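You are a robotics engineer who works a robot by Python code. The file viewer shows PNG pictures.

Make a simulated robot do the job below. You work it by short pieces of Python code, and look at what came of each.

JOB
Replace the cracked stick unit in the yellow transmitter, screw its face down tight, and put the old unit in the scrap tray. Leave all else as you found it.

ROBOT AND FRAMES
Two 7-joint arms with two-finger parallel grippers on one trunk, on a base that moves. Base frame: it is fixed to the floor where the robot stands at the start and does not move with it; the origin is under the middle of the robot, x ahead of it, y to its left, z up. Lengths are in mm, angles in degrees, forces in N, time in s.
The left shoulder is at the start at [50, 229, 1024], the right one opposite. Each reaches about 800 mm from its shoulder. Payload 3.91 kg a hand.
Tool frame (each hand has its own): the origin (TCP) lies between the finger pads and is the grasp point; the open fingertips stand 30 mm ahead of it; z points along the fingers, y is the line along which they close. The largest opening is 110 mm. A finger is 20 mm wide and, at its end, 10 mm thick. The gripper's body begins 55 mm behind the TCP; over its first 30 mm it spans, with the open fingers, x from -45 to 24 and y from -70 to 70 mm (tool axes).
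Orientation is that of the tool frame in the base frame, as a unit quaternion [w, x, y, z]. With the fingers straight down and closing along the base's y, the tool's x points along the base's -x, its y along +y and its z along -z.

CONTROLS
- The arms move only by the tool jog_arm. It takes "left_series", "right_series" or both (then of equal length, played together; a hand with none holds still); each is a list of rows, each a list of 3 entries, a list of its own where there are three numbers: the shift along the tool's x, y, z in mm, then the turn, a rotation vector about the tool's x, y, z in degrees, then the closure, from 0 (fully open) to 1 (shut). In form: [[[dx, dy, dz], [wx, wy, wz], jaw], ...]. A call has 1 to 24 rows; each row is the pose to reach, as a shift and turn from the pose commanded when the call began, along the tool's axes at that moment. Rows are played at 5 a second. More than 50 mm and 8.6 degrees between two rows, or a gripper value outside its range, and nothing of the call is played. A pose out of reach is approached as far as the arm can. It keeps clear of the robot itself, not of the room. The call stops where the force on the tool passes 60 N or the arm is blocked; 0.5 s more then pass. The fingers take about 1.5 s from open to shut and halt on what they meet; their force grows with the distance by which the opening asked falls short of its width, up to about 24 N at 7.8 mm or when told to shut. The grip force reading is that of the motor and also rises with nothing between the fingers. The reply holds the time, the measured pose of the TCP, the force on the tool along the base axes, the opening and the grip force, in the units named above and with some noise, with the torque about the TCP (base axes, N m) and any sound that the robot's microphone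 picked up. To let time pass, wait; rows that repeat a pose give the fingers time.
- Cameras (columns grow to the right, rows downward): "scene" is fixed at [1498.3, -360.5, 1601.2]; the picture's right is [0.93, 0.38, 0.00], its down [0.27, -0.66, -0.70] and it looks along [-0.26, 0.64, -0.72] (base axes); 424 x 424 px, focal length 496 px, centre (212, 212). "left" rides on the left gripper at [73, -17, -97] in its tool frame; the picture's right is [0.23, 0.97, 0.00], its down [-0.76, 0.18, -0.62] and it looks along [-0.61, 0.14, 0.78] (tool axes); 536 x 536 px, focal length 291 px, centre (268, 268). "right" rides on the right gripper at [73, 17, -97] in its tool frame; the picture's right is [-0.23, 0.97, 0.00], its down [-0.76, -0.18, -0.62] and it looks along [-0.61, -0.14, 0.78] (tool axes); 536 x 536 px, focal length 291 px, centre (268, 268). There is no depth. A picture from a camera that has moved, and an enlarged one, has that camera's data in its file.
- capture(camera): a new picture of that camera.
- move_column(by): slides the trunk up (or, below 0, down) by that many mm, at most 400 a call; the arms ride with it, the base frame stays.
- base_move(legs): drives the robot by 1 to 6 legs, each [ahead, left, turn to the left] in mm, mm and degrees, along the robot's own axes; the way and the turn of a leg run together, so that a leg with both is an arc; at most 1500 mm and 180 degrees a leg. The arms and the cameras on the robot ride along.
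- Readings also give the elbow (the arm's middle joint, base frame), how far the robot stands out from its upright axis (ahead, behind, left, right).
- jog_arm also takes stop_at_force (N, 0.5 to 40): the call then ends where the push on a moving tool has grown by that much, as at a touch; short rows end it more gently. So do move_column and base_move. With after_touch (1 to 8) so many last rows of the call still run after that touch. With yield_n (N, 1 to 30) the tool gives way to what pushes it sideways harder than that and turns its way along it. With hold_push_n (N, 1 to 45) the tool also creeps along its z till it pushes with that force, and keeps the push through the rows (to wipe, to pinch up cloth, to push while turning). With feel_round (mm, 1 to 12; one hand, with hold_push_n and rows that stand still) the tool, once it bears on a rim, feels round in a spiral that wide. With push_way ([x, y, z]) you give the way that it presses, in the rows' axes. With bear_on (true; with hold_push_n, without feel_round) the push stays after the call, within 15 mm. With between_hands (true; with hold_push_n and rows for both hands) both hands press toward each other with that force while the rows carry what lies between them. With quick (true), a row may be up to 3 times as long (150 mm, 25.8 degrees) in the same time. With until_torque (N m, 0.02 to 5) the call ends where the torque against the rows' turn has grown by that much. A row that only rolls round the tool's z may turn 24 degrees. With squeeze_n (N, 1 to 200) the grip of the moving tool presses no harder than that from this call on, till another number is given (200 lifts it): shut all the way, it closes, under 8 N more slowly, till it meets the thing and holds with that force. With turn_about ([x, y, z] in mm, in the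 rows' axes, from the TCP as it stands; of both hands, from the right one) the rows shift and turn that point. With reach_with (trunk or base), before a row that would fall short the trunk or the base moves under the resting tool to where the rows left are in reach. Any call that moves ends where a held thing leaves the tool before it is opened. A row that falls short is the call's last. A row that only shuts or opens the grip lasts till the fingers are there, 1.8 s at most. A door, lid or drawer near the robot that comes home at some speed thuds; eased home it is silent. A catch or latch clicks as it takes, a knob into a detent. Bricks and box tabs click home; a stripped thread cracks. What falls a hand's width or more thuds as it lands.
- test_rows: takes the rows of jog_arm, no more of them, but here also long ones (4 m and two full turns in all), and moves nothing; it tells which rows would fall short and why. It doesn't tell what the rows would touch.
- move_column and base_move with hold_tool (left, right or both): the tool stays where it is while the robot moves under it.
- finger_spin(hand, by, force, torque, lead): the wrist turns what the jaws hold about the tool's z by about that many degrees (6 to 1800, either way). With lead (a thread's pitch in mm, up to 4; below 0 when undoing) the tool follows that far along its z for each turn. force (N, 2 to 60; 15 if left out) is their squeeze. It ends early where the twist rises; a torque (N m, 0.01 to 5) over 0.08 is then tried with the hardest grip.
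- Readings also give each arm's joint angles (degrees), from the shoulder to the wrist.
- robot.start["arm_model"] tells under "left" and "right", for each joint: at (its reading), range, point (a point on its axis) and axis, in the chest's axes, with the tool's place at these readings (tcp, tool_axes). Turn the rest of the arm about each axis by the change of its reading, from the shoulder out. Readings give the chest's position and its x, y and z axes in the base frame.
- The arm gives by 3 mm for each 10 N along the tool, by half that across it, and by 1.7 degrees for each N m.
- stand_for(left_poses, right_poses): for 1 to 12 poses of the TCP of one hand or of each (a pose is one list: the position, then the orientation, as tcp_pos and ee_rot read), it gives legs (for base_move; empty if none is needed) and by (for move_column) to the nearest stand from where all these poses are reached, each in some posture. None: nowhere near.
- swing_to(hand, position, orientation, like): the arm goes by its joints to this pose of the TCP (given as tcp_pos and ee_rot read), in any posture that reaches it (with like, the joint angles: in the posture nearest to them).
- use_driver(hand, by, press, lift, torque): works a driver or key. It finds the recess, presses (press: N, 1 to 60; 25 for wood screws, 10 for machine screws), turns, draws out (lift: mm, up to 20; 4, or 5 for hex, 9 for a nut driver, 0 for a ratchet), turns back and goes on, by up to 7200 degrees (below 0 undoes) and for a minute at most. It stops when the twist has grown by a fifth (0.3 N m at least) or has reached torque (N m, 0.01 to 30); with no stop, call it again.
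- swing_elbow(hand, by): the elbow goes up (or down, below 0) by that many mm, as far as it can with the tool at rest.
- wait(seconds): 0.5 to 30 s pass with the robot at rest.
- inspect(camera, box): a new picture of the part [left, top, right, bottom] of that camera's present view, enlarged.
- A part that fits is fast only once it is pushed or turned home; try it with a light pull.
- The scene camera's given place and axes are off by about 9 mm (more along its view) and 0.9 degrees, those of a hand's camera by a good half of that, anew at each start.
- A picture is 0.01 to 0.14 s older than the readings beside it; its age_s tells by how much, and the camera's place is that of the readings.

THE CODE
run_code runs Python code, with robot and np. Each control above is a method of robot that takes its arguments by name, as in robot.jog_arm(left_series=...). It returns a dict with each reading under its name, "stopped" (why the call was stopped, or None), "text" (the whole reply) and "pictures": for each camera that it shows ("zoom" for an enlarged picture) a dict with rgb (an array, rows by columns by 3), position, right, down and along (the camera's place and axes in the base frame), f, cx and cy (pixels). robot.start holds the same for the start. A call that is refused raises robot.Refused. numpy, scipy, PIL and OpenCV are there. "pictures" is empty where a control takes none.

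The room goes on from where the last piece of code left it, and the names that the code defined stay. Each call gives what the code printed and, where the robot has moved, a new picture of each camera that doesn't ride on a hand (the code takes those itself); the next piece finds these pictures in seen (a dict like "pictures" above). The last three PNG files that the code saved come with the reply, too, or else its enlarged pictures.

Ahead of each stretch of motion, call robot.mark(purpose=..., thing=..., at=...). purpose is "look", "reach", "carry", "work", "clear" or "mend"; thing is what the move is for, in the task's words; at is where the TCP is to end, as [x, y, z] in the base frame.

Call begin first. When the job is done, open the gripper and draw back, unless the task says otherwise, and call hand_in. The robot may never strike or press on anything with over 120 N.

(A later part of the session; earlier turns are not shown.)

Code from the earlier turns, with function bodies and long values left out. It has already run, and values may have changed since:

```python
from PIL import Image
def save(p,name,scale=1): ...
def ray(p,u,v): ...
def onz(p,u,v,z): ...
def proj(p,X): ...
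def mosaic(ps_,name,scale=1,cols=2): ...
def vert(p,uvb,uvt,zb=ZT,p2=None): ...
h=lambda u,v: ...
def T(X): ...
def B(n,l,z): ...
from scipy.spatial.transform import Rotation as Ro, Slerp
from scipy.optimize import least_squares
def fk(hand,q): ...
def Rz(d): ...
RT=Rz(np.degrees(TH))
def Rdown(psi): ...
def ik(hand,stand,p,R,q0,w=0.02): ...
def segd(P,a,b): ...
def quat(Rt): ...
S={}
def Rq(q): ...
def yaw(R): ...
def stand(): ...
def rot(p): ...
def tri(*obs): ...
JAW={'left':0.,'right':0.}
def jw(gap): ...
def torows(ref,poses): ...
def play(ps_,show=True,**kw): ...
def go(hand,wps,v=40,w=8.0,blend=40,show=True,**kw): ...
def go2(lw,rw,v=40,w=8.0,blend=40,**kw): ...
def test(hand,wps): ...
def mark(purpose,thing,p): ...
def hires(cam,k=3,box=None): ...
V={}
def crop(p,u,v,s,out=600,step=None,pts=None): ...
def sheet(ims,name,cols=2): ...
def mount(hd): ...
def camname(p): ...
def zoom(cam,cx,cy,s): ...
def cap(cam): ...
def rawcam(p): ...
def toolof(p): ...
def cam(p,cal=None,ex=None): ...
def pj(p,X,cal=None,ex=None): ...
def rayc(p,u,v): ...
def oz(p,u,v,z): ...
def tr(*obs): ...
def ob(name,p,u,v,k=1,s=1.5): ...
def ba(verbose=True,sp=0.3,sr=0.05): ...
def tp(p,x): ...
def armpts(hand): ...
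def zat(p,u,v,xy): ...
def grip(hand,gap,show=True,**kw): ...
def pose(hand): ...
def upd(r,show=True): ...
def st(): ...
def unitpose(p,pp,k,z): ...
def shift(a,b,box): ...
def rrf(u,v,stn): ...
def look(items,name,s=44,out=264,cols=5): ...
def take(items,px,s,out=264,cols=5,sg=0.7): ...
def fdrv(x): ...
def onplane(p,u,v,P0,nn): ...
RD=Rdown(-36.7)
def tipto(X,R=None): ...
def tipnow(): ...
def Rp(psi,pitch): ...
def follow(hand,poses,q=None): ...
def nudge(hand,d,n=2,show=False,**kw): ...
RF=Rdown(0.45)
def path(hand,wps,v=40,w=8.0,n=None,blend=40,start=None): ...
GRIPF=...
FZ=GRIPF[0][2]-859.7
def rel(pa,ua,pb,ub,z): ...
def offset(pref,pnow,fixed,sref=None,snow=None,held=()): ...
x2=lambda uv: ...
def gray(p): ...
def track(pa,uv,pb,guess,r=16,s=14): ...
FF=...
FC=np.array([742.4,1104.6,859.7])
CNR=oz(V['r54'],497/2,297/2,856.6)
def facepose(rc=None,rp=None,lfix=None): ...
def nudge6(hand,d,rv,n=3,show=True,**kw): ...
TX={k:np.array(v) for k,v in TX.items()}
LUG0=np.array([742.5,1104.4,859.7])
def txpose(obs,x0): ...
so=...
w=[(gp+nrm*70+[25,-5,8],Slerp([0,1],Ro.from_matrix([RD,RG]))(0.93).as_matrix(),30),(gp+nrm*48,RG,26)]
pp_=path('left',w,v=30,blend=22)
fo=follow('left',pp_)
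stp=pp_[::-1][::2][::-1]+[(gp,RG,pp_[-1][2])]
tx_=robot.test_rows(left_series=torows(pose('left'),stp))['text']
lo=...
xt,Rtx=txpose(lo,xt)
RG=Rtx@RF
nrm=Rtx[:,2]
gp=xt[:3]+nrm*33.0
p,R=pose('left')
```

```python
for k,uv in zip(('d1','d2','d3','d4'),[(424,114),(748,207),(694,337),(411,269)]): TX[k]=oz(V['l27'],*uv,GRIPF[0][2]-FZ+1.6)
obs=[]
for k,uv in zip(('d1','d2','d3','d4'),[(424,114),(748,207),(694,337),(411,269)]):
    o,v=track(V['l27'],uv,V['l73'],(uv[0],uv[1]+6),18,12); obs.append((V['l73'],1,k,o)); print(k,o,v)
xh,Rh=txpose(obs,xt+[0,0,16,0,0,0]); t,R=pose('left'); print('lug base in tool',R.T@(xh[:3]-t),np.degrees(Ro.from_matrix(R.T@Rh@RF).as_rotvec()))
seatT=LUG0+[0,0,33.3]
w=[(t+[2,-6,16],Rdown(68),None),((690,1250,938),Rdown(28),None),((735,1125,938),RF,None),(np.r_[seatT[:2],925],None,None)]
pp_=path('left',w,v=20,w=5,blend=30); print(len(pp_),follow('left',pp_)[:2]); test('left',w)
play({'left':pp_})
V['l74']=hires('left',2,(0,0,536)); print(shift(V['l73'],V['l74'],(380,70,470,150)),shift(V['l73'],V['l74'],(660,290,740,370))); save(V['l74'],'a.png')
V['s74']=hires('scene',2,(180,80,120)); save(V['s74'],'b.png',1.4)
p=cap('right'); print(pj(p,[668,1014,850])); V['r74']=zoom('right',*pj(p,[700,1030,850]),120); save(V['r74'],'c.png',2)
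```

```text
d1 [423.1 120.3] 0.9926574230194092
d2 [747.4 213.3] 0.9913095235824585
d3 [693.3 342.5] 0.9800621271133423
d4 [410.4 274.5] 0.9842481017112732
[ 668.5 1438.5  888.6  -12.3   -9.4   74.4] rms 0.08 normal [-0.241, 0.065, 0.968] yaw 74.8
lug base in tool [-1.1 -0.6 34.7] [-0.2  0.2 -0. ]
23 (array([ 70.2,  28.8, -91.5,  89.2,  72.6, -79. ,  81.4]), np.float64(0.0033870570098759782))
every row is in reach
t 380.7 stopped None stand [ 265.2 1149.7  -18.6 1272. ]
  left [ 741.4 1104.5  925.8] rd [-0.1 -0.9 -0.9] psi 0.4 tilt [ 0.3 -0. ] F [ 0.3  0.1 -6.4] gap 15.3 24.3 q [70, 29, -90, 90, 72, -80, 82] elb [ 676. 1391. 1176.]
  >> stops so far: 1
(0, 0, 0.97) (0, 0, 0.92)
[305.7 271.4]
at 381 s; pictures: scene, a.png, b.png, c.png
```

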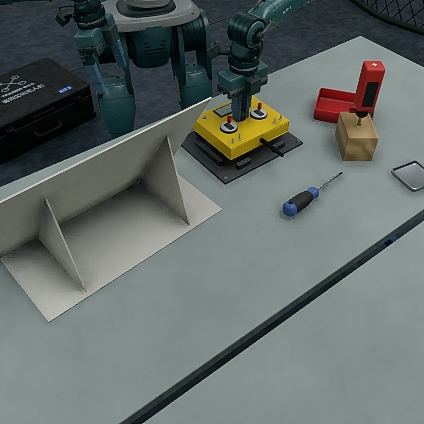

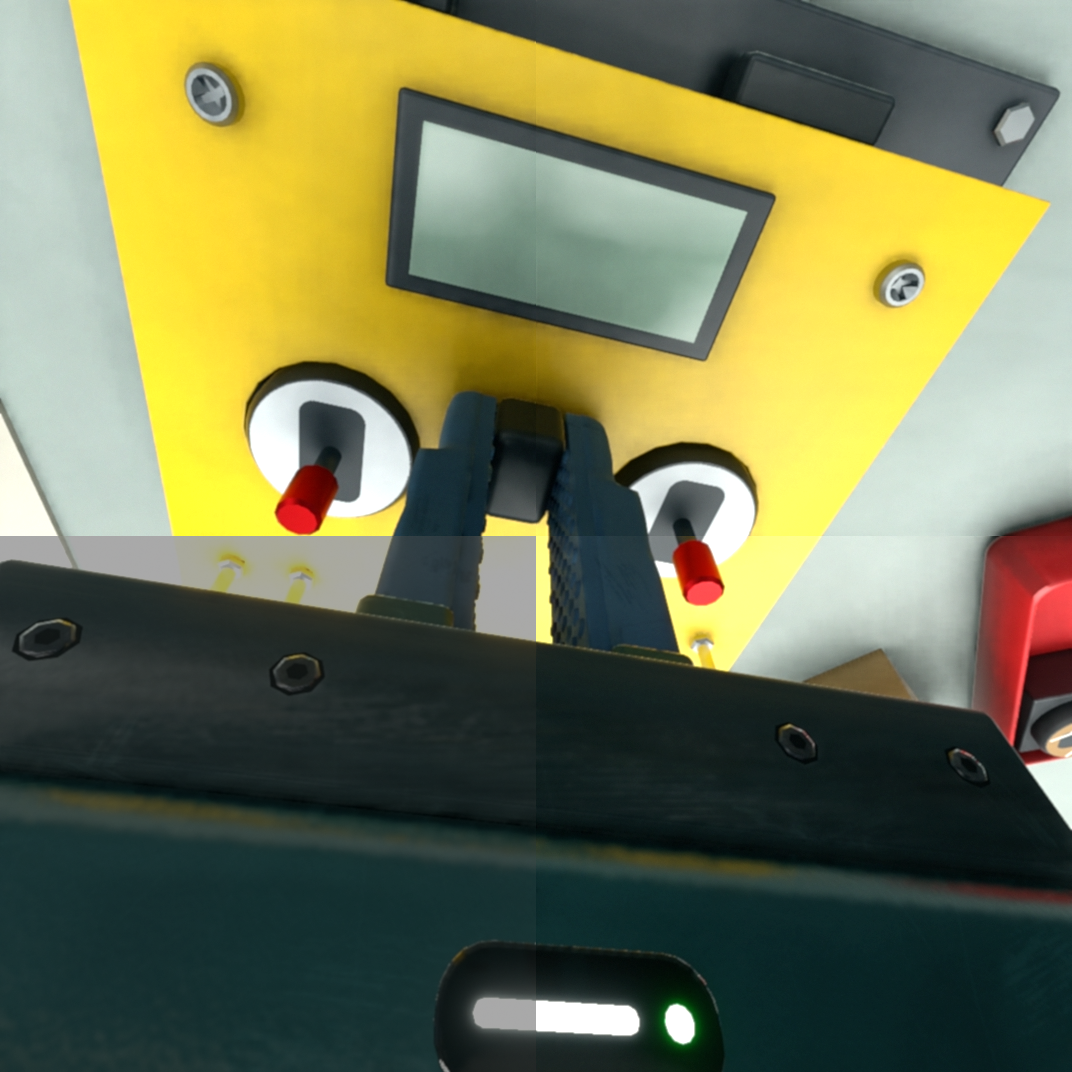

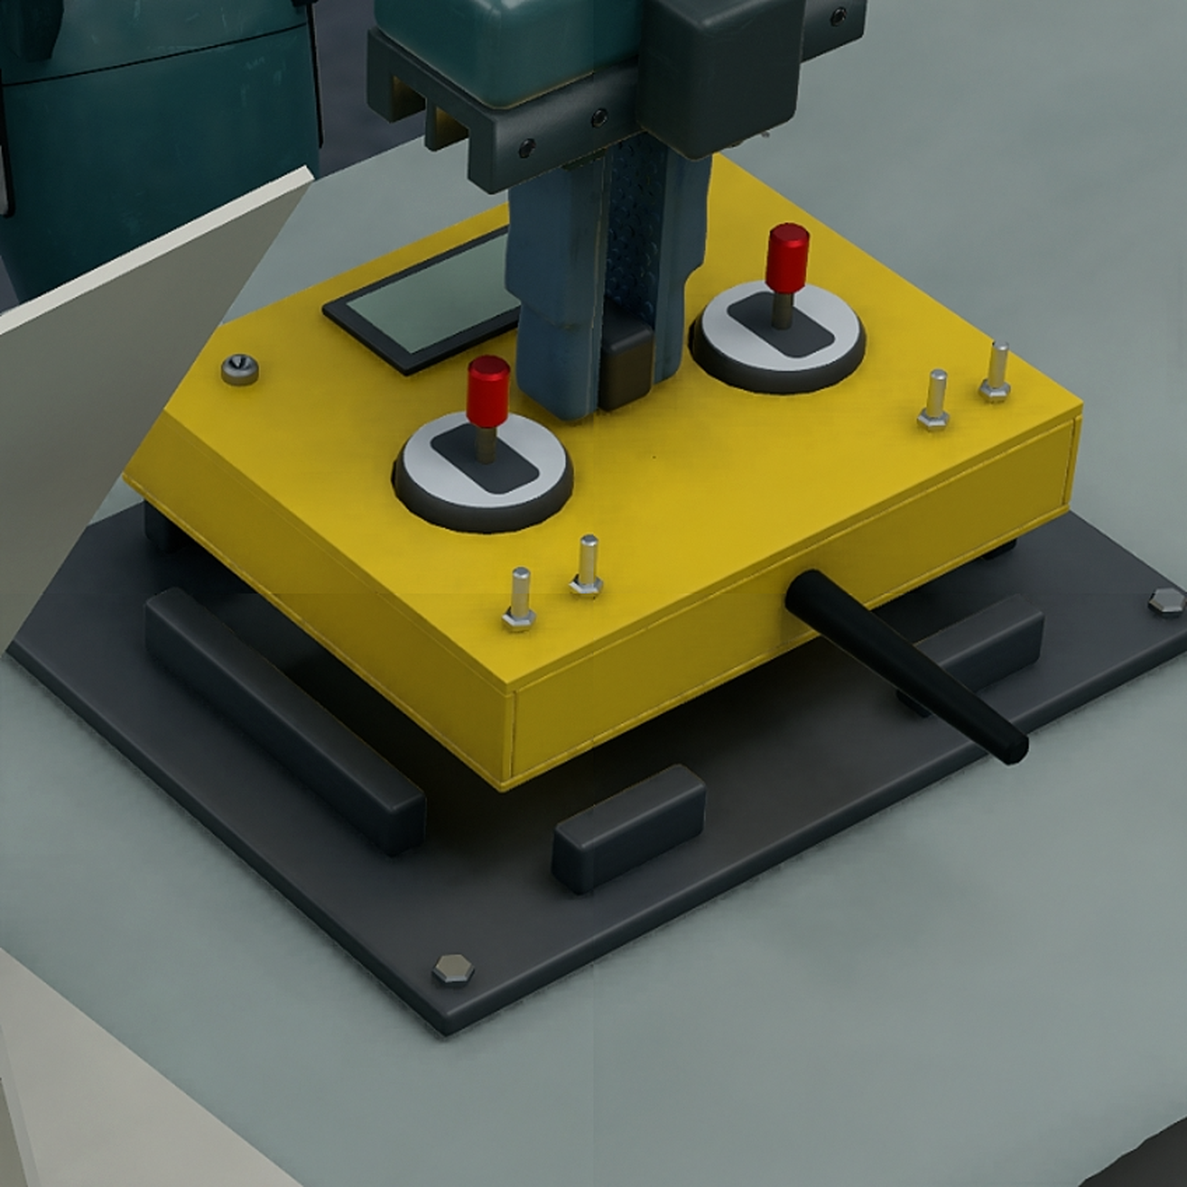

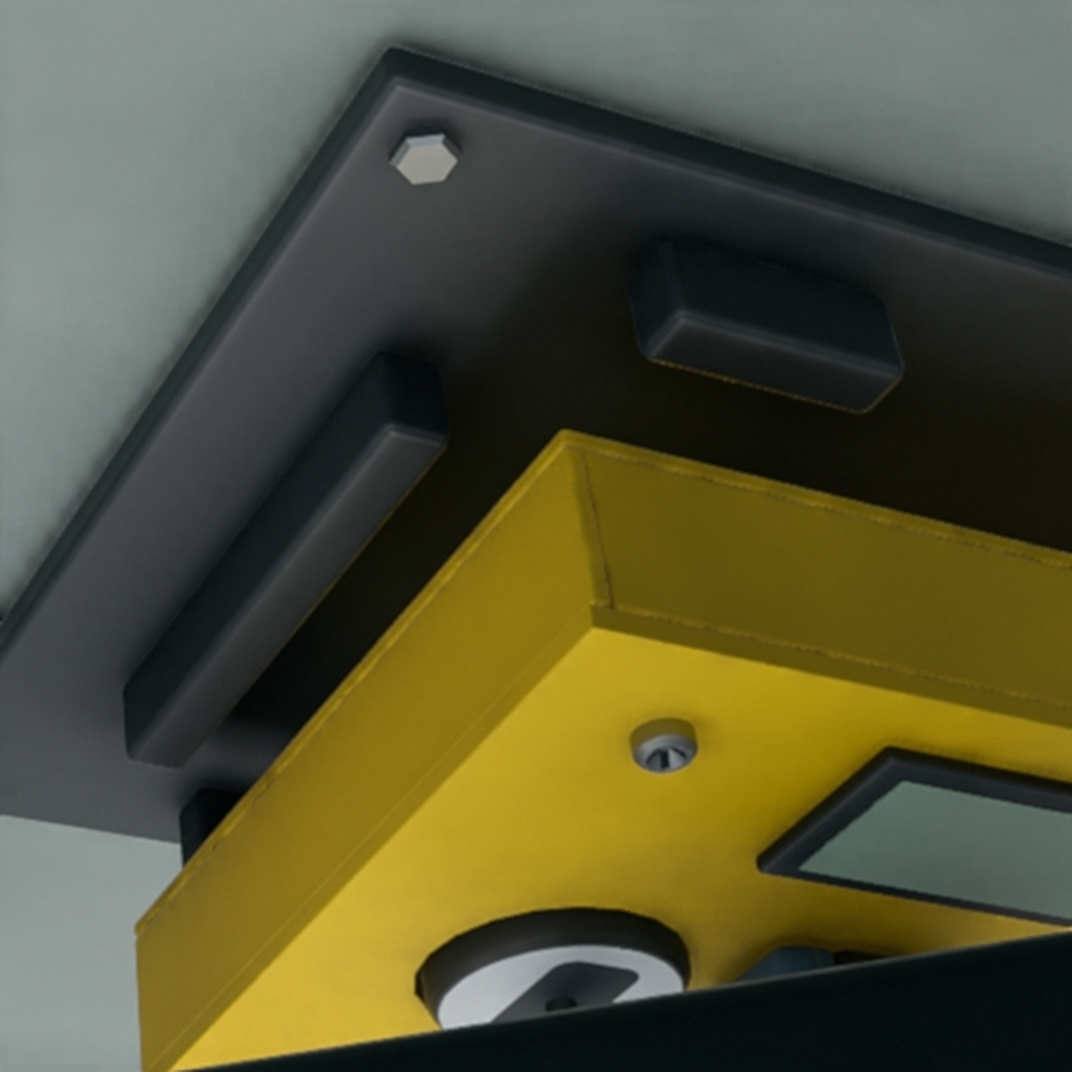

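```python
cor=oz(V['r74'],425/2,164/2,829.8)-oz(V['r45'],635,210,829.8); print(cor)
C45=oz(V['r45'],682,296,827.5); print(C45,oz(V['r54'],444/2,134/2,827.5),CNR,'jig corner',oz(V['r74'],538.4/2,333.6/2,843)-cor)
def casepose(rc):
    ps_=hires('scene',3,(140,70,210)); d0=pose('left')[0]-GRIPF[0]+[1,0,0.5]
    obs=[track(V['s0'],pj(V['s0'],X),ps_,pj(ps_,X+d0)) for X in FF]
    def f(x):
        R=Ro.from_rotvec(np.radians(x[3:])).as_matrix(); M=lambda X:FC+x[:3]+R@(X-FC)
        r=[(pj(ps_,M(FC+Rz(0.1)@(X-FC)+[-0.1,-0.5,0]))-o)/0.3 for X,(o,v) in zip(FF,obs) if v>0.8]
        r.append((pj(V['r74'],M(C45)+cor)-np.array(rc)/2)/1.0)
        return np.r_[np.ravel(r),x[3:5]/0.3]
    s=least_squares(f,np.r_[d0,0,0,0]); print('case offset',np.round(s.x,2).tolist(),'by pose',d0,'rms',s.fun.std().round(2),[round(v,2) for o,v in obs]); return s.x
x=casepose((564,428))
nudge6('left',[-x[0]*.8,-x[1]*.8,19-x[2]],-x[3:]*.8,4,stop_at_force=3)
V['r75']=zoom('right',*pj(cap('right'),[700,1030,850]),120); print(V['r75']['cx']-V['r74']['cx'],V['r75']['cy']-V['r74']['cy']); save(V['r75'],'c.png',2)
```

```text
[-1.6 -1.4  0. ]
[ 669.9 1015.   827.5] [ 670.1 1014.3  827.5] [ 669.7 1013.6  856.6] jig corner [ 667.3 1011.7  843. ]
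case offset [-0.3, 0.22, 31.31, 0.2, -0.31, -0.16] by pose [ 0.1 -0.5 31.3] rms 1.09 [0.93, 0.87, 0.98, 0.98, 0.92, 0.91]
t 382.0 stopped None stand [ 265.1 1149.8  -18.6 1272. ]
  left [ 742.1 1104.5  911.4] rd [-0.4 -0.1 -1.2] psi 0.4 tilt [-0.1 -0.5] F [ 0.1  0.5 -6.4] gap 15.3 24.2 q [68, 29, -91, 89, 71, -78, 81] elb [ 674. 1388. 1170.]
  >> stops so far: 1
0.0 0.0
at 382 s; pictures: scene, c.png
```

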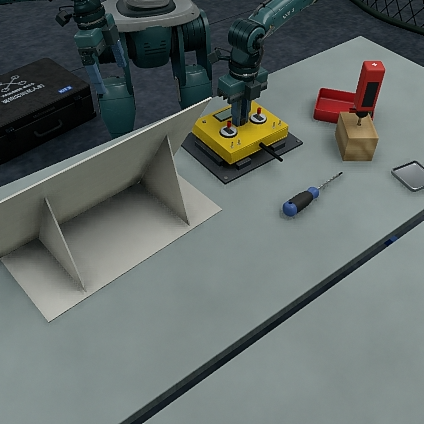

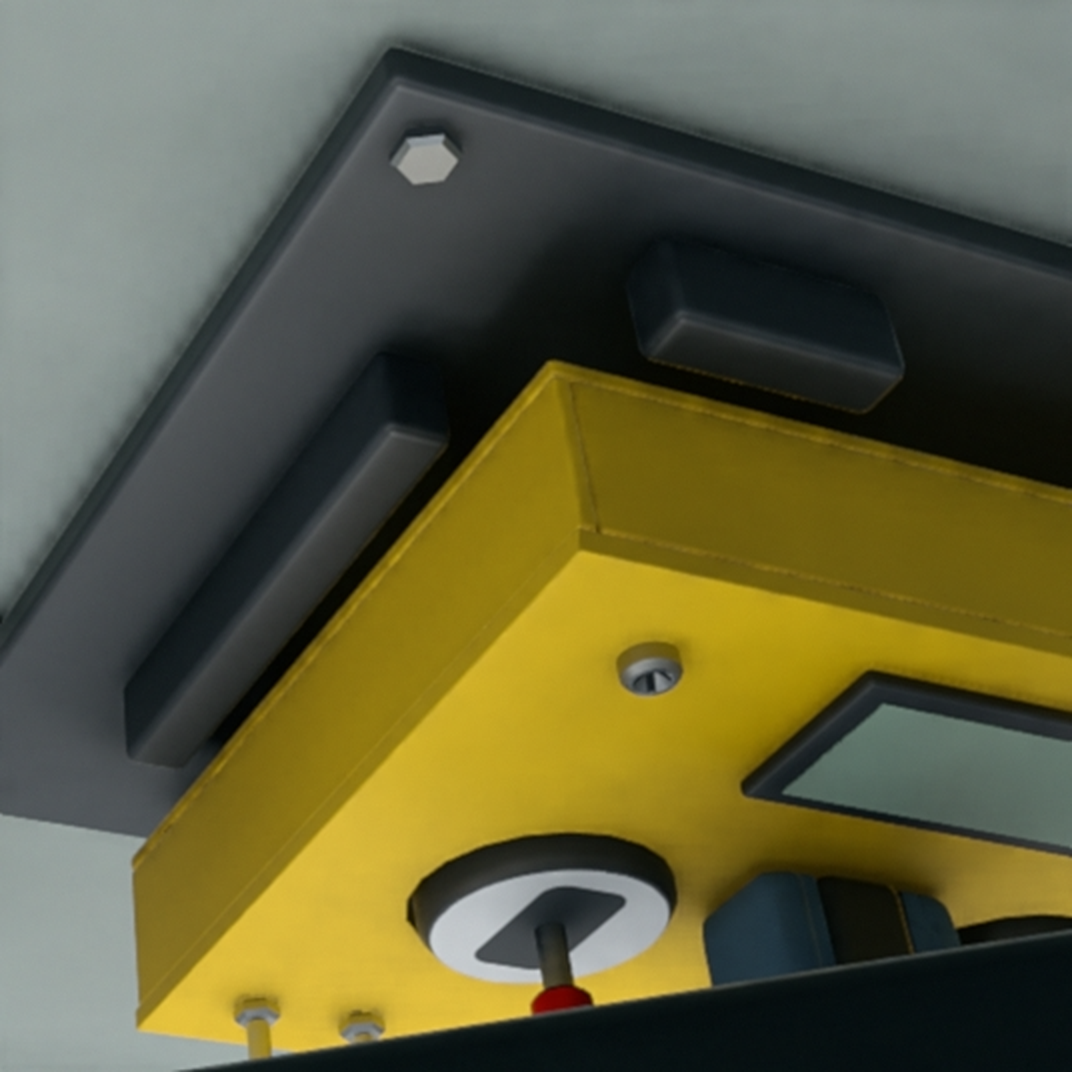

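```python
x=casepose((551,360))
R=pose('left')[1]; rows=[]
for z in np.r_[0.6,np.arange(2,x[2]+4,2)]:
    rows.append([[float(v) for v in R.T@[-x[0]*.7,-x[1]*.7,-z]],[float(v) for v in R.T@(-x[3:]*.6)],1])
upd(robot.jog_arm(left_series=rows,stop_at_force=6))
V['r76']=zoom('right',*pj(cap('right'),[700,1030,850]),120); save(V['r76'],'c.png',1.6)
V['s76']=hires('scene',2,(180,80,120)); save(V['s76'],'b.png',1.4)
```

```text
case offset [-0.37, -0.01, 18.31, -0.23, -0.01, -0.2] by pose [ 0.7 -0.6 16.8] rms 0.87 [0.95, 0.92, 0.98, 0.98, 0.95, 0.91]
t 383.9 stopped stopped in row 7 (left hand): the force on the tool changed by as much as was asked; the commanded pose now lies on the row's line, as far along as the tool got stand [ 265.  1149.7  -18.6 1272. ]
  left [ 742.9 1104.1  907.5] rd [-1.3 -0.8 -0.1] psi 0.7 tilt [-0.1 -0.3] F [-1.1  0.3 -4.5] gap 15.3 24.1 q [68, 28, -91, 88, 70, -78, 81] elb [ 672. 1388. 1163.]
  >> stops so far: 1
  >> stopped in row 7 (left hand): the force on the tool changed by as much as was asked; the commanded pose now lies on the row's line, as far along as the tool got
at 384 s; pictures: scene, c.png, b.png
```

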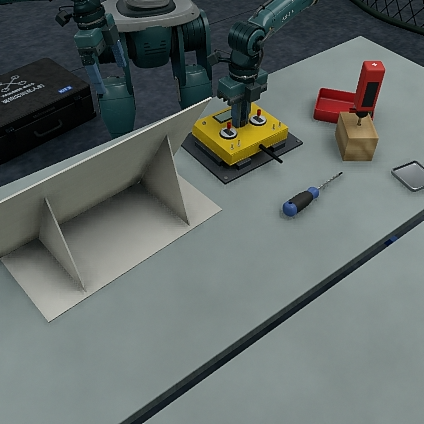

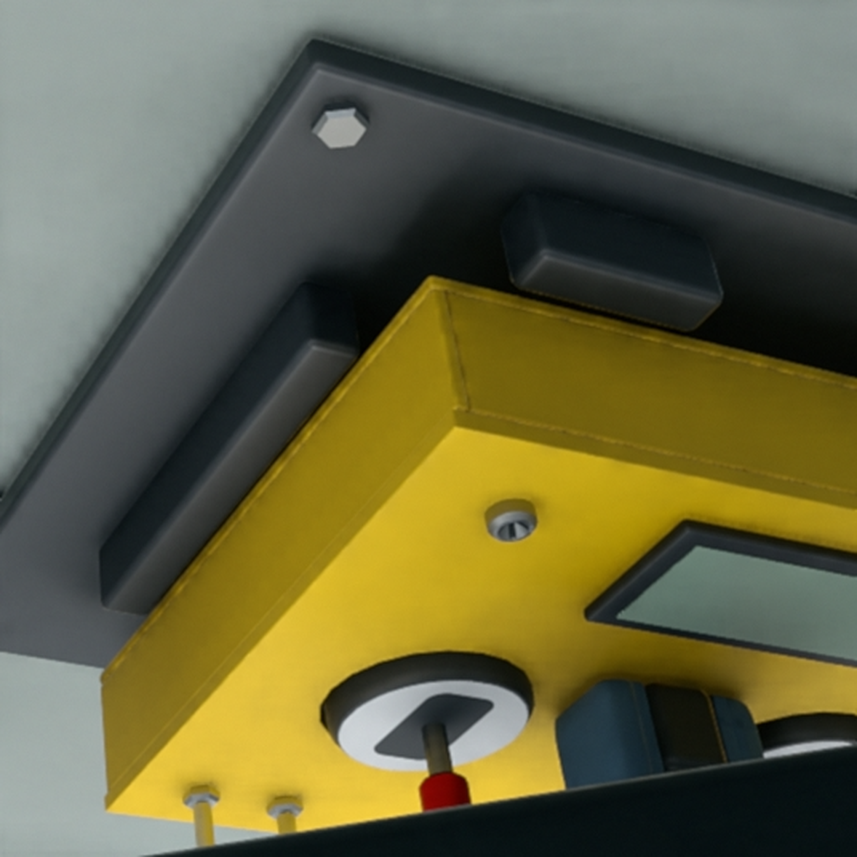

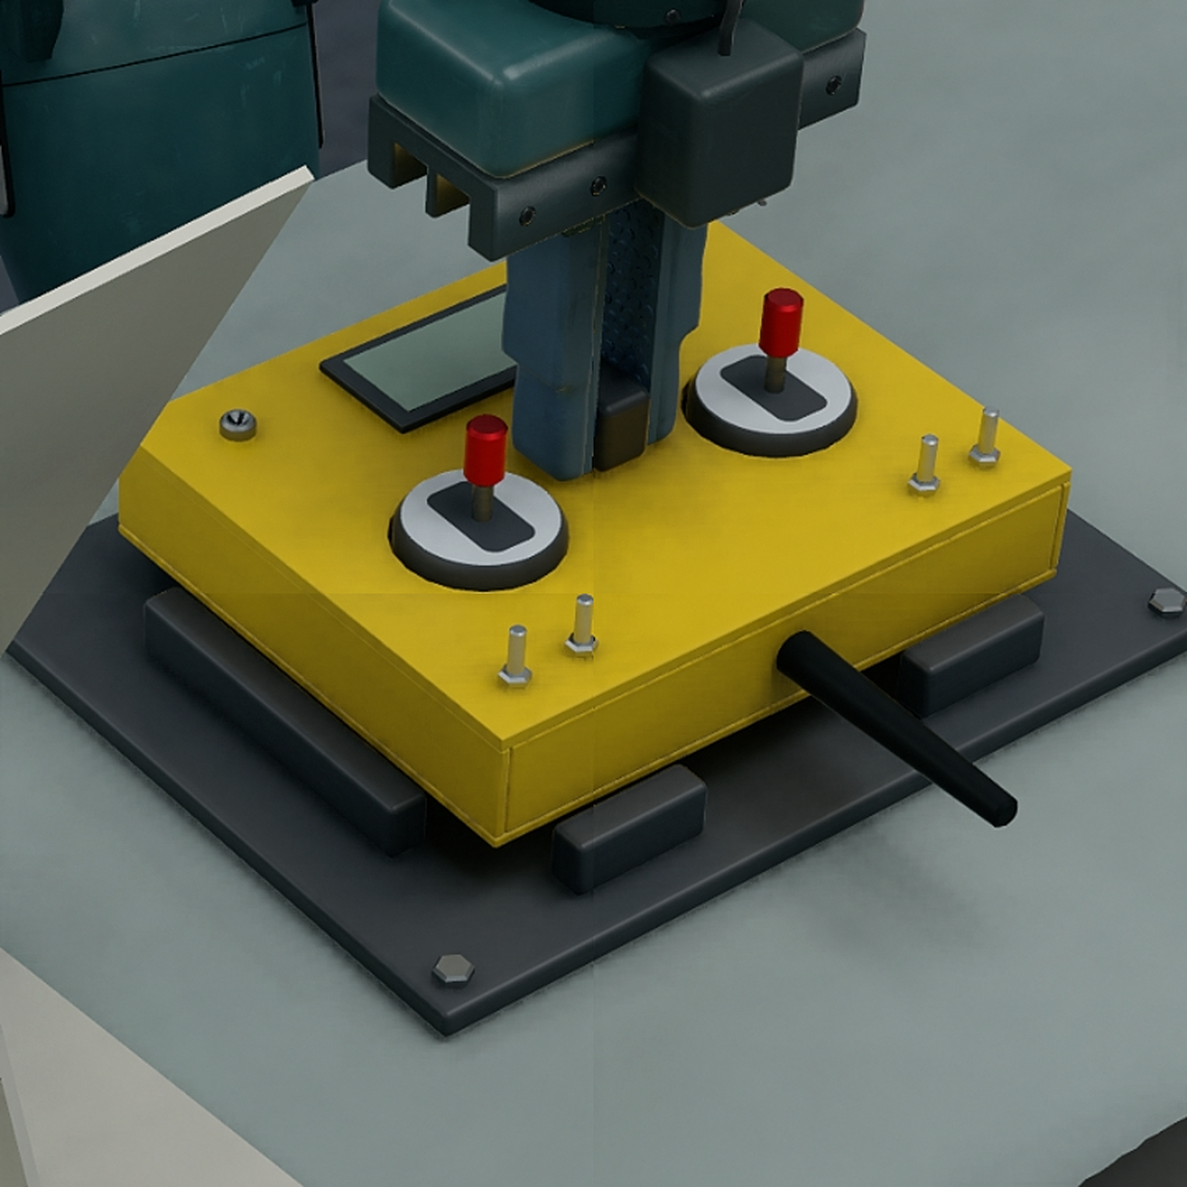

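```python
print(np.round(RT.T@np.array(S['left_ft_torque']),3).tolist())
x=casepose((432/1.6*2,275/1.6*2))
V['l76']=hires('left',2,(0,0,536)); print(shift(V['l73'],V['l76'],(380,70,470,150)),shift(V['l73'],V['l76'],(660,290,740,370)))
a=zoom('scene',208,155,50); b=zoom('scene',262,158,56); mosaic([a,b],'a.png',1.7)
```

```text
[-0.043, -0.025, 0.08]
case offset [0.07, -0.48, 14.06, -0.89, -0.01, -0.12] by pose [ 1.6 -1.  13. ] rms 1.11 [0.93, 0.92, 0.98, 0.98, 0.95, 0.94]
(0, -1, 0.97) (0, 0, 0.94)
at 384 s; pictures: a.png
```

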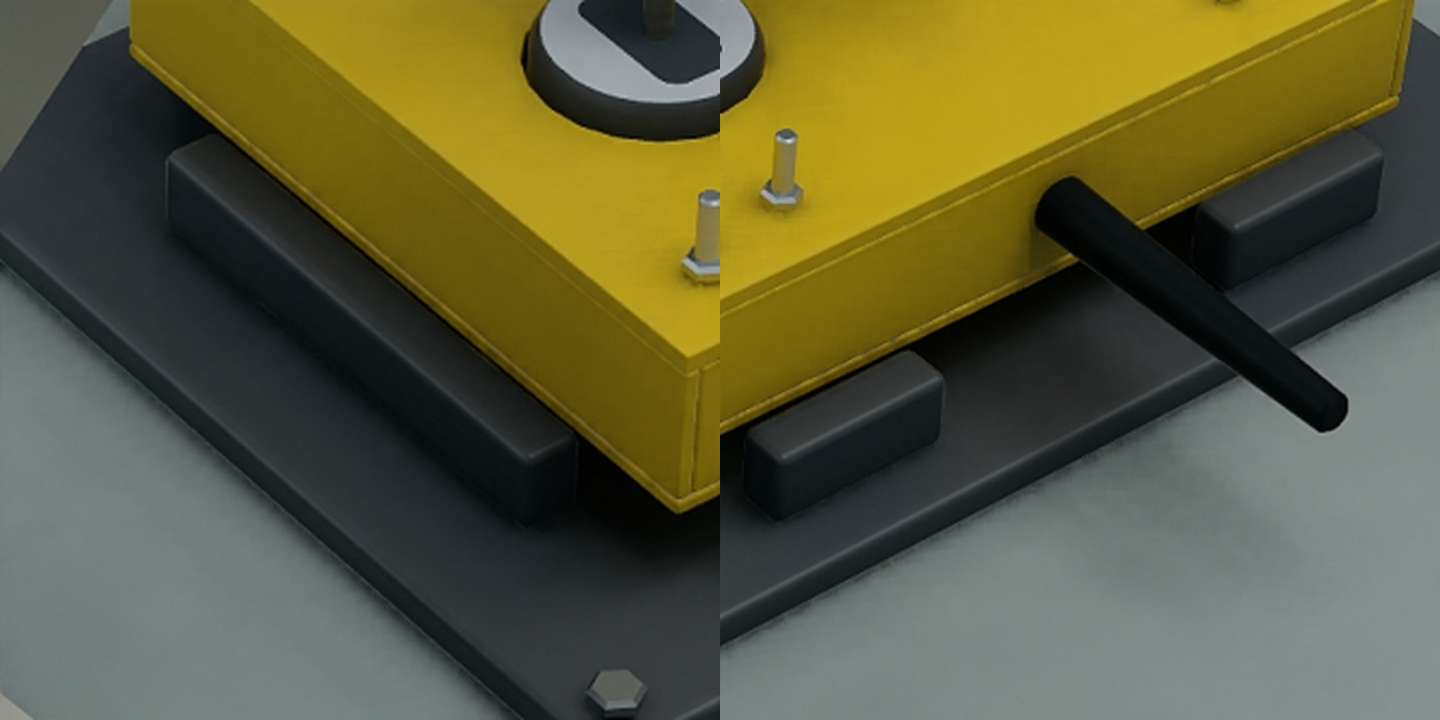

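```python
R=pose('left')[1]; rows=[]
for z in np.r_[-0.5,0,np.arange(2,19,2)]:
    rows.append([[float(v) for v in R.T@[0,0.7,-z]],[float(v) for v in R.T@[0.4,0,0.05]],1])
upd(robot.jog_arm(left_series=rows,stop_at_force=7)); print(np.round(RT.T@np.array(S['left_ft_torque']),3).tolist())
V['r77']=zoom('right',*pj(cap('right'),[700,1030,850]),120); save(V['r77'],'c.png',1.6)
V['s77']=hires('scene',2,(180,80,120)); save(V['s77'],'b.png',1.4)
```

```text
t 386.8 stopped stopped in row 11 (left hand): the force on the tool changed by as much as was asked; the commanded pose now lies on the row's line, as far along as the tool got stand [ 264.9 1149.7  -18.6 1272. ]
  left [ 742.  1105.2  891.3] rd [ 0.4 -1.9  1.7] psi 0.7 tilt [-0.2  0.3] F [-1.1  0.1 -4.4] gap 15.3 24.2 q [66, 28, -91, 86, 70, -77, 80] elb [ 673. 1384. 1158.]
  >> stops so far: 1
  >> stopped in row 11 (left hand): the force on the tool changed by as much as was asked; the commanded pose now lies on the row's line, as far along as the tool got
[-0.036, -0.056, 0.0]
at 387 s; pictures: scene, c.png, b.png
```

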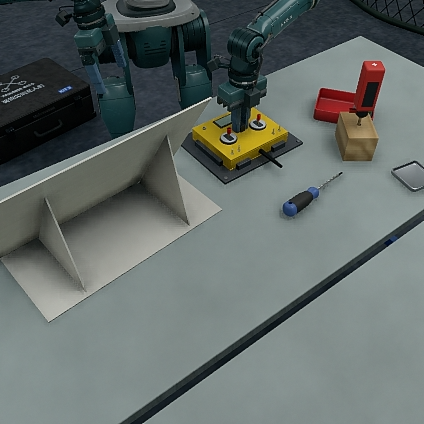

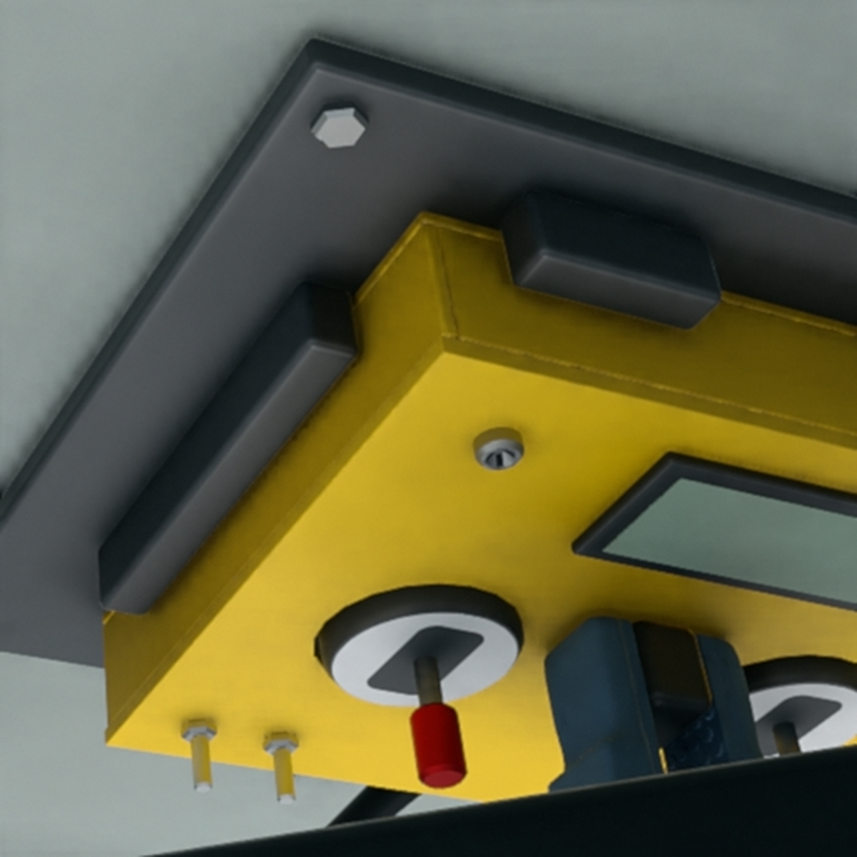

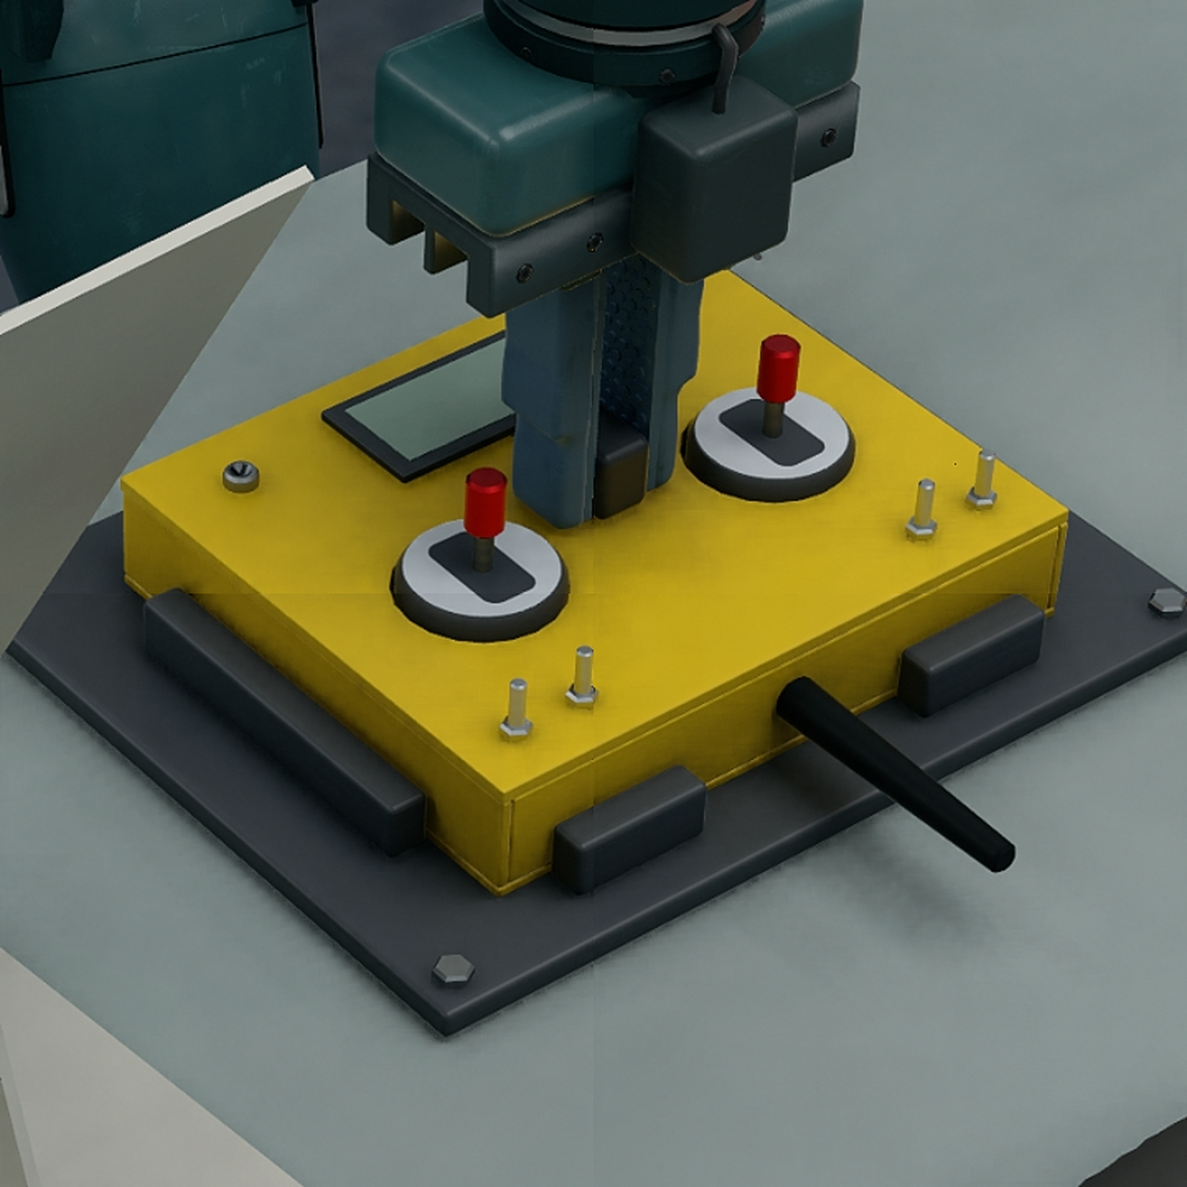

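```python
st()
```

```text
t 386.8 stopped stopped in row 11 (left hand): the force on the tool changed by as much as was asked; the commanded pose now lies on the row's line, as far along as the tool got stand [ 264.9 1149.7  -18.6 1272. ]
  left [ 742.  1105.2  891.3] rd [ 0.4 -1.9  1.7] psi 0.7 tilt [-0.2  0.3] F [-1.1  0.1 -4.4] gap 15.3 24.2 q [66, 28, -91, 86, 70, -77, 80] elb [ 673. 1384. 1158.]
  >> stops so far: 1
  >> stopped in row 11 (left hand): the force on the tool changed by as much as was asked; the commanded pose now lies on the row's line, as far along as the tool got
at 387 s; pictures: none, as the robot has not moved
```

```python
pS=hires('scene',3)
save(pS,'a.png')
pL=cap('left'); save(pL,'b.png',1.6)
save(V['s0'],'c.png')
print(pS['rgb'].shape,V['s0']['rgb'].shape)
```

```text
(1272, 1272, 3) (2544, 2544, 3)
at 387 s; pictures: a.png, b.png
```

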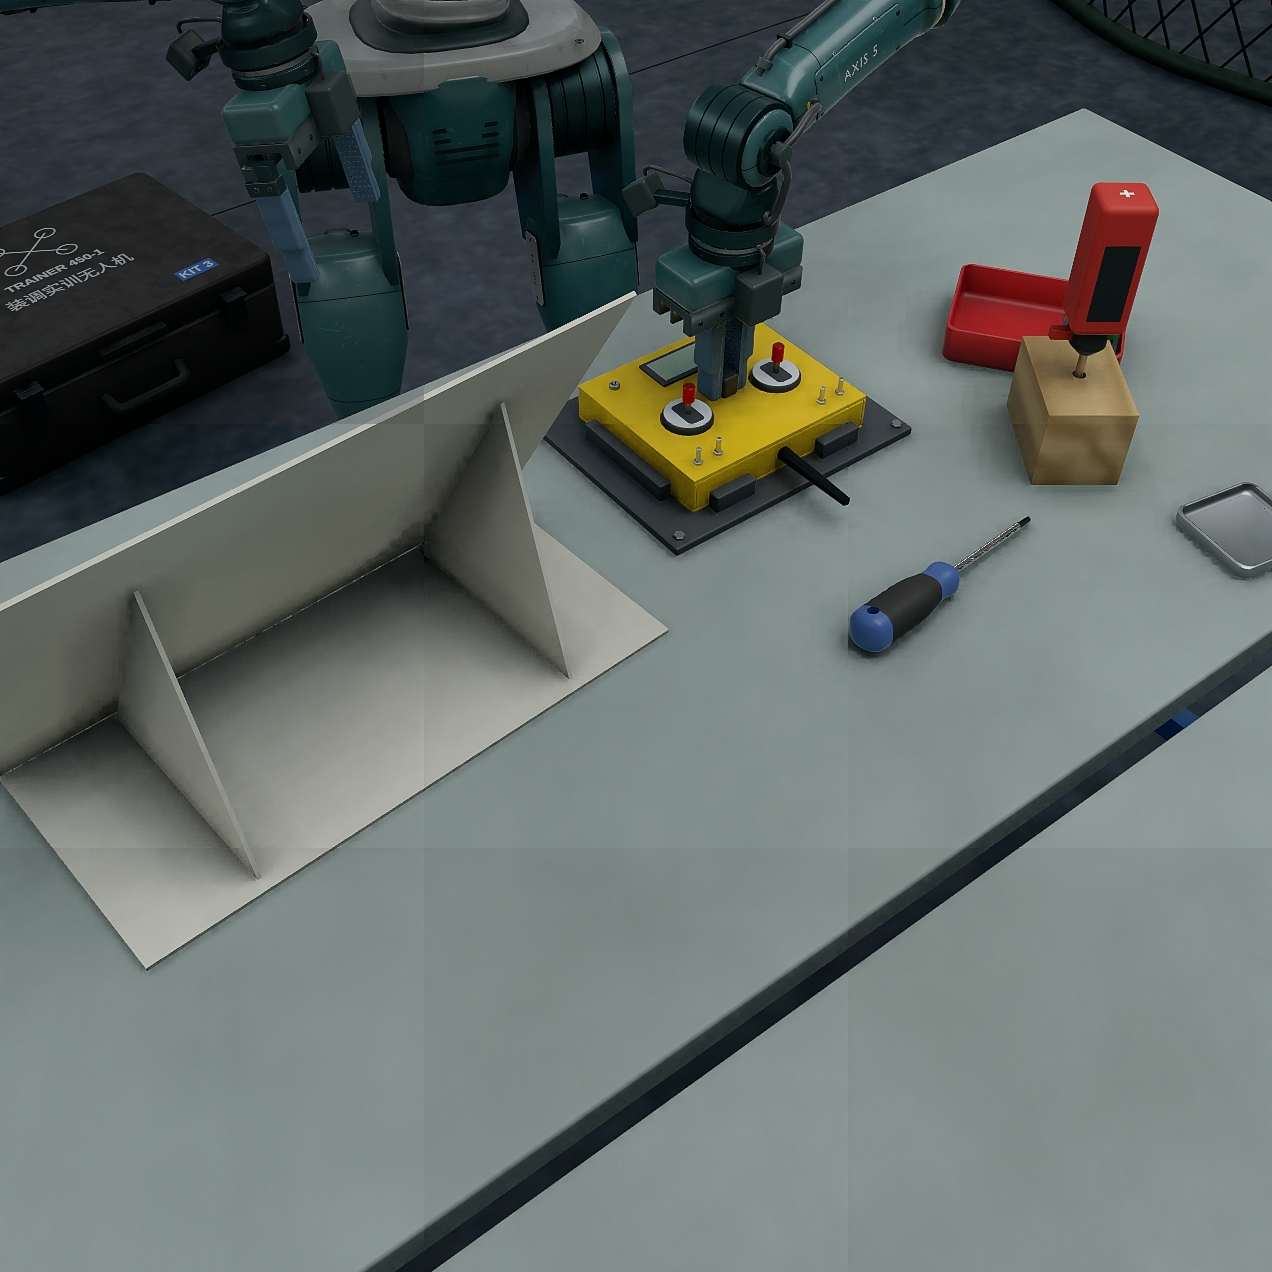

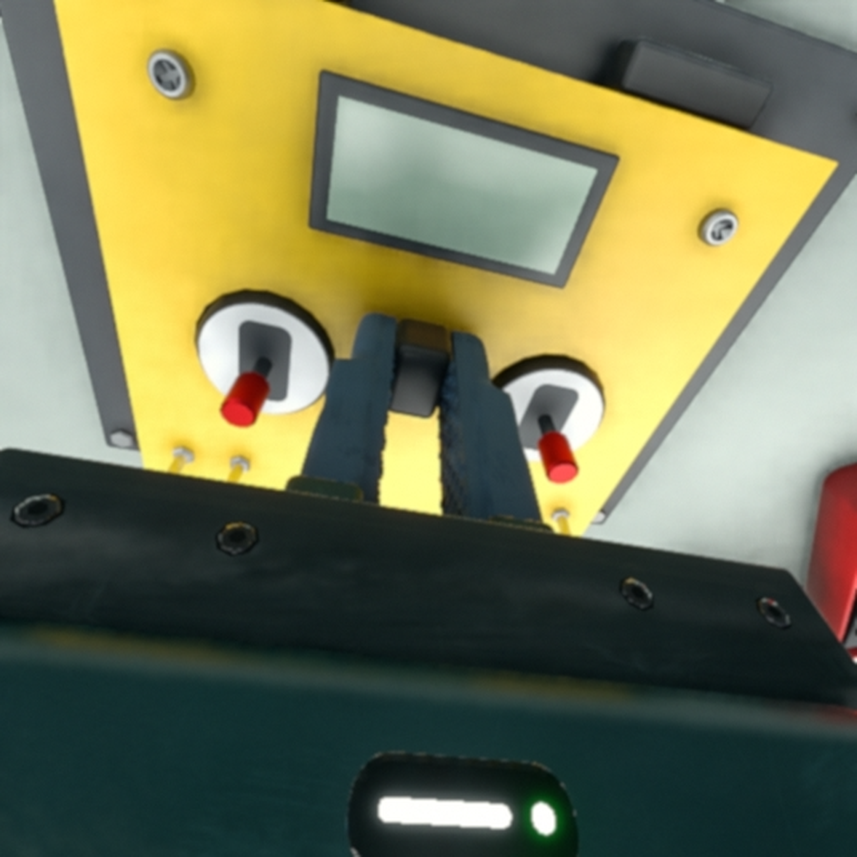

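```python
p,R=pose('left')
mark('clear','yellow transmitter',(p[0],p[1],960))
grip('left',21.5)
go('left',[((p[0],p[1],960),None,None)],v=25)
pL=cap('left'); save(pL,'a.png',1.6)
```

```text
t 387.6 stopped None stand [ 264.6 1149.8  -18.6 1272.1]
  left [ 743.9 1104.6  891.9] rd [ 0.5 -0.3 -0.8] psi 0.7 tilt [-0.1  0.3] F [ 0.3 -0.5 -0.6] gap 21.4 0.1 q [66, 28, -91, 86, 70, -77, 80] elb [ 671. 1385. 1156.]
  >> left_mean force: [-0.07, 0.28, -0.8]
  >> stops so far: 1
t 388.9 stopped None stand [ 264.6 1149.8  -18.6 1272.1]
  left [ 740.6 1105.3  961.3] rd [-0.3 -1.4 -1.1] psi 0.7 tilt [-0.2  0.3] F [ 0.7 -0.4 -0.2] gap 21.4 0.0 q [71, 30, -87, 93, 74, -85, 83] elb [ 679. 1395. 1184.]
  >> stops so far: 1
at 389 s; pictures: scene, a.png
```

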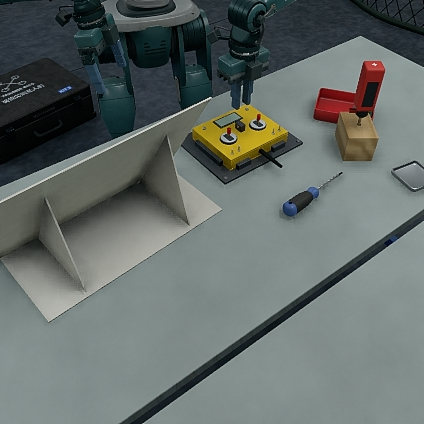

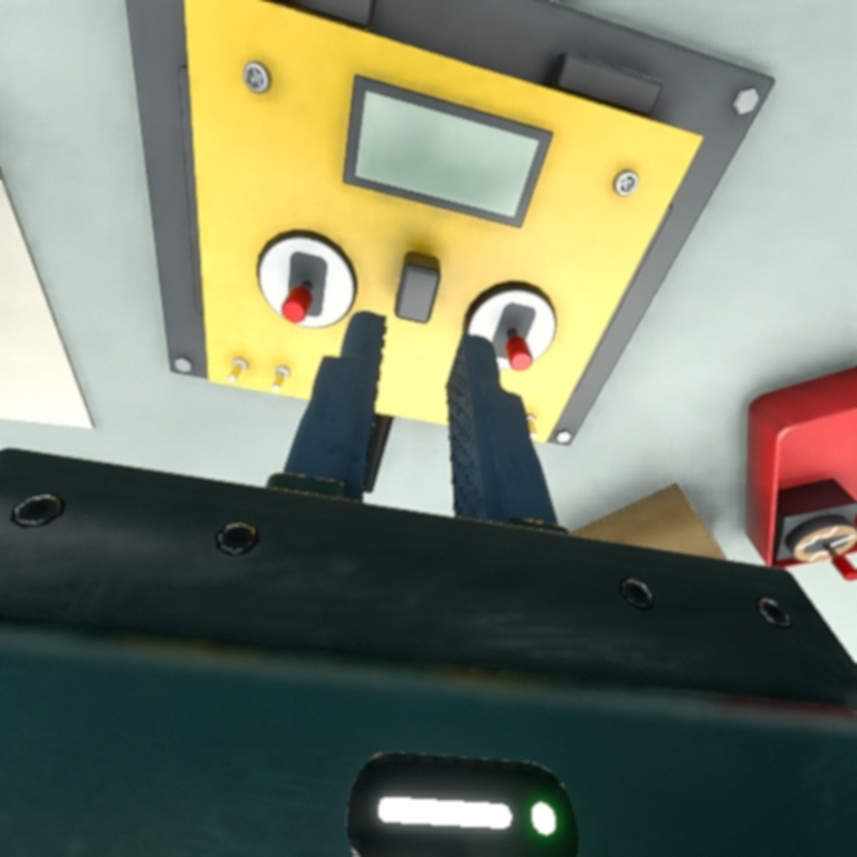

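```python
test('left',[((748,1364,935),Rdown(-52.5),30),((750.7,1366.4,865),Rdown(-52.5),30),((710.3,1284.1,867),Rdown(-21.6),30)])
print([ (j['at'],j['range']) for j in robot.start['arm_model']['left']['joints']] if 'joints' in robot.start['arm_model']['left'] else robot.start['arm_model']['left'])
z1=zoom('scene',335,110,110)
s0=V['s0']
cn=np.array([(782.5,1321.8,853),(899.6,1412.7,853),(836,1501.6,853),(719,1411,853)])
co=np.array([(660.3,1305.4,853),(714.6,1441.4,853),(814.3,1399.9,853),(760.3,1262.9,853)])
print(z1['rgb'].shape, s0.keys())
a=crop(z1,z1['rgb'].shape[1]/2,z1['rgb'].shape[0]/2,z1['rgb'].shape[0],700,pts=list(pj(z1,cn))+list(pj(z1,co)))
b=crop(s0,335*6,110*6,660,700,pts=list(pj(s0,co)))
M=Image.new('RGB',(1400,700)); M.paste(a,(0,0)); M.paste(b,(700,0)); M.save('a.png')
```

```text
every row is in reach
{'at': [41.14, 122.7, -19.7, 125.04, 124.68, -95.67, 19.61], 'range': [[-66.0, 170.0], [-23.0, 147.0], [-147.0, 147.0], [2.0, 144.0], [-164.0, 164.0], [-115.0, 115.0], [-172.0, 172.0]], 'point': [[50.0, 164.6, 0.0], [50.0, 229.0, 0.0], [16.9, 307.3, 37.8], [-42.3, 493.5, 134.2], [52.2, 477.3, 155.0], [243.4, 409.2, 175.1], [243.4, 409.2, 120.1]], 'axis': [[0.0, -1.0, 0.0], [0.7531, 0.0, 0.658], [0.3554, -0.8415, -0.4068], [0.2674, 0.5086, -0.8184], [-0.9374, 0.3341, -0.0986], [-0.3357, -0.942, 0.0002], [0.0002, 0.0001, 1.0]], 'slides': [False, False, False, False, False, False, False], 'tcp': [243.4, 409.1, -14.9], 'tool_axes': [[-1.0, 0.0001, 0.0002], [0.0001, 1.0, -0.0001], [-0.0002, -0.0001, -1.0]]}
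(424, 424, 3) dict_keys(['position', 'right', 'down', 'along', 'f', 'cx', 'cy', 'age_s', 'rgb', 'cam', '_c'])
at 389 s; pictures: scene, a.png
```

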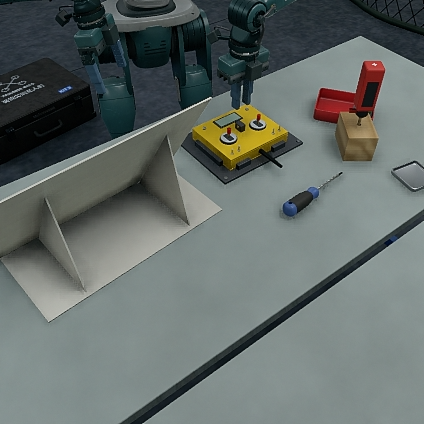

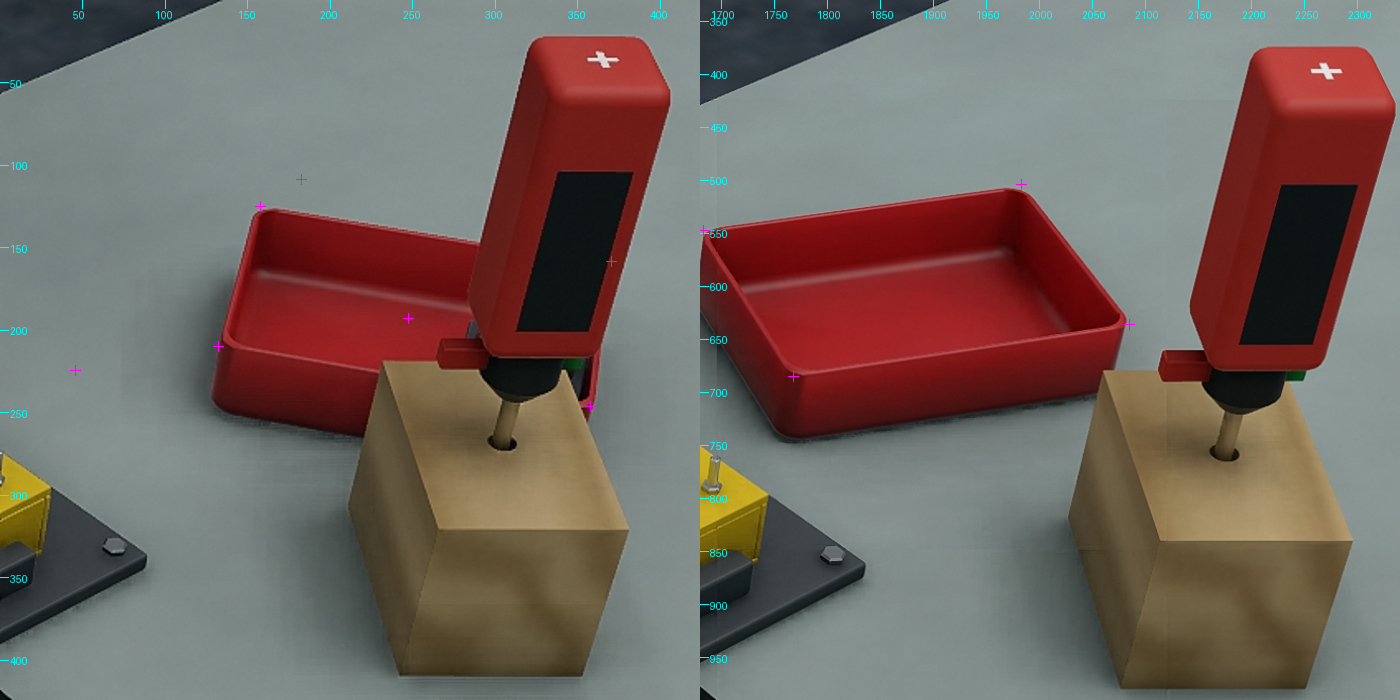

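```python
mark('mend','scrap tray',(752,1367.5,866))
go('left',[((752,1367.5,925),Rdown(-52.5),34)],v=40)
pT=cap('left')
im=crop(pT,268,268,536,1000,pts=list(pj(pT,cn))+[pj(pT,(752,1367.5,853))]); im.save('a.png')
```

```text
t 391.3 stopped None stand [ 264.6 1149.8  -18.6 1271.7]
  left [ 751.9 1367.9  924.2] rd [ 0.3 -0.3 -0.1] psi -52.5 tilt [0. 0.] F [ 0.6 -0.1 -1.1] gap 34.5 0.0 q [67, 72, -92, 106, 76, -69, 4] elb [ 580. 1586. 1228.]
  >> stops so far: 1
at 391 s; pictures: scene, a.png
```

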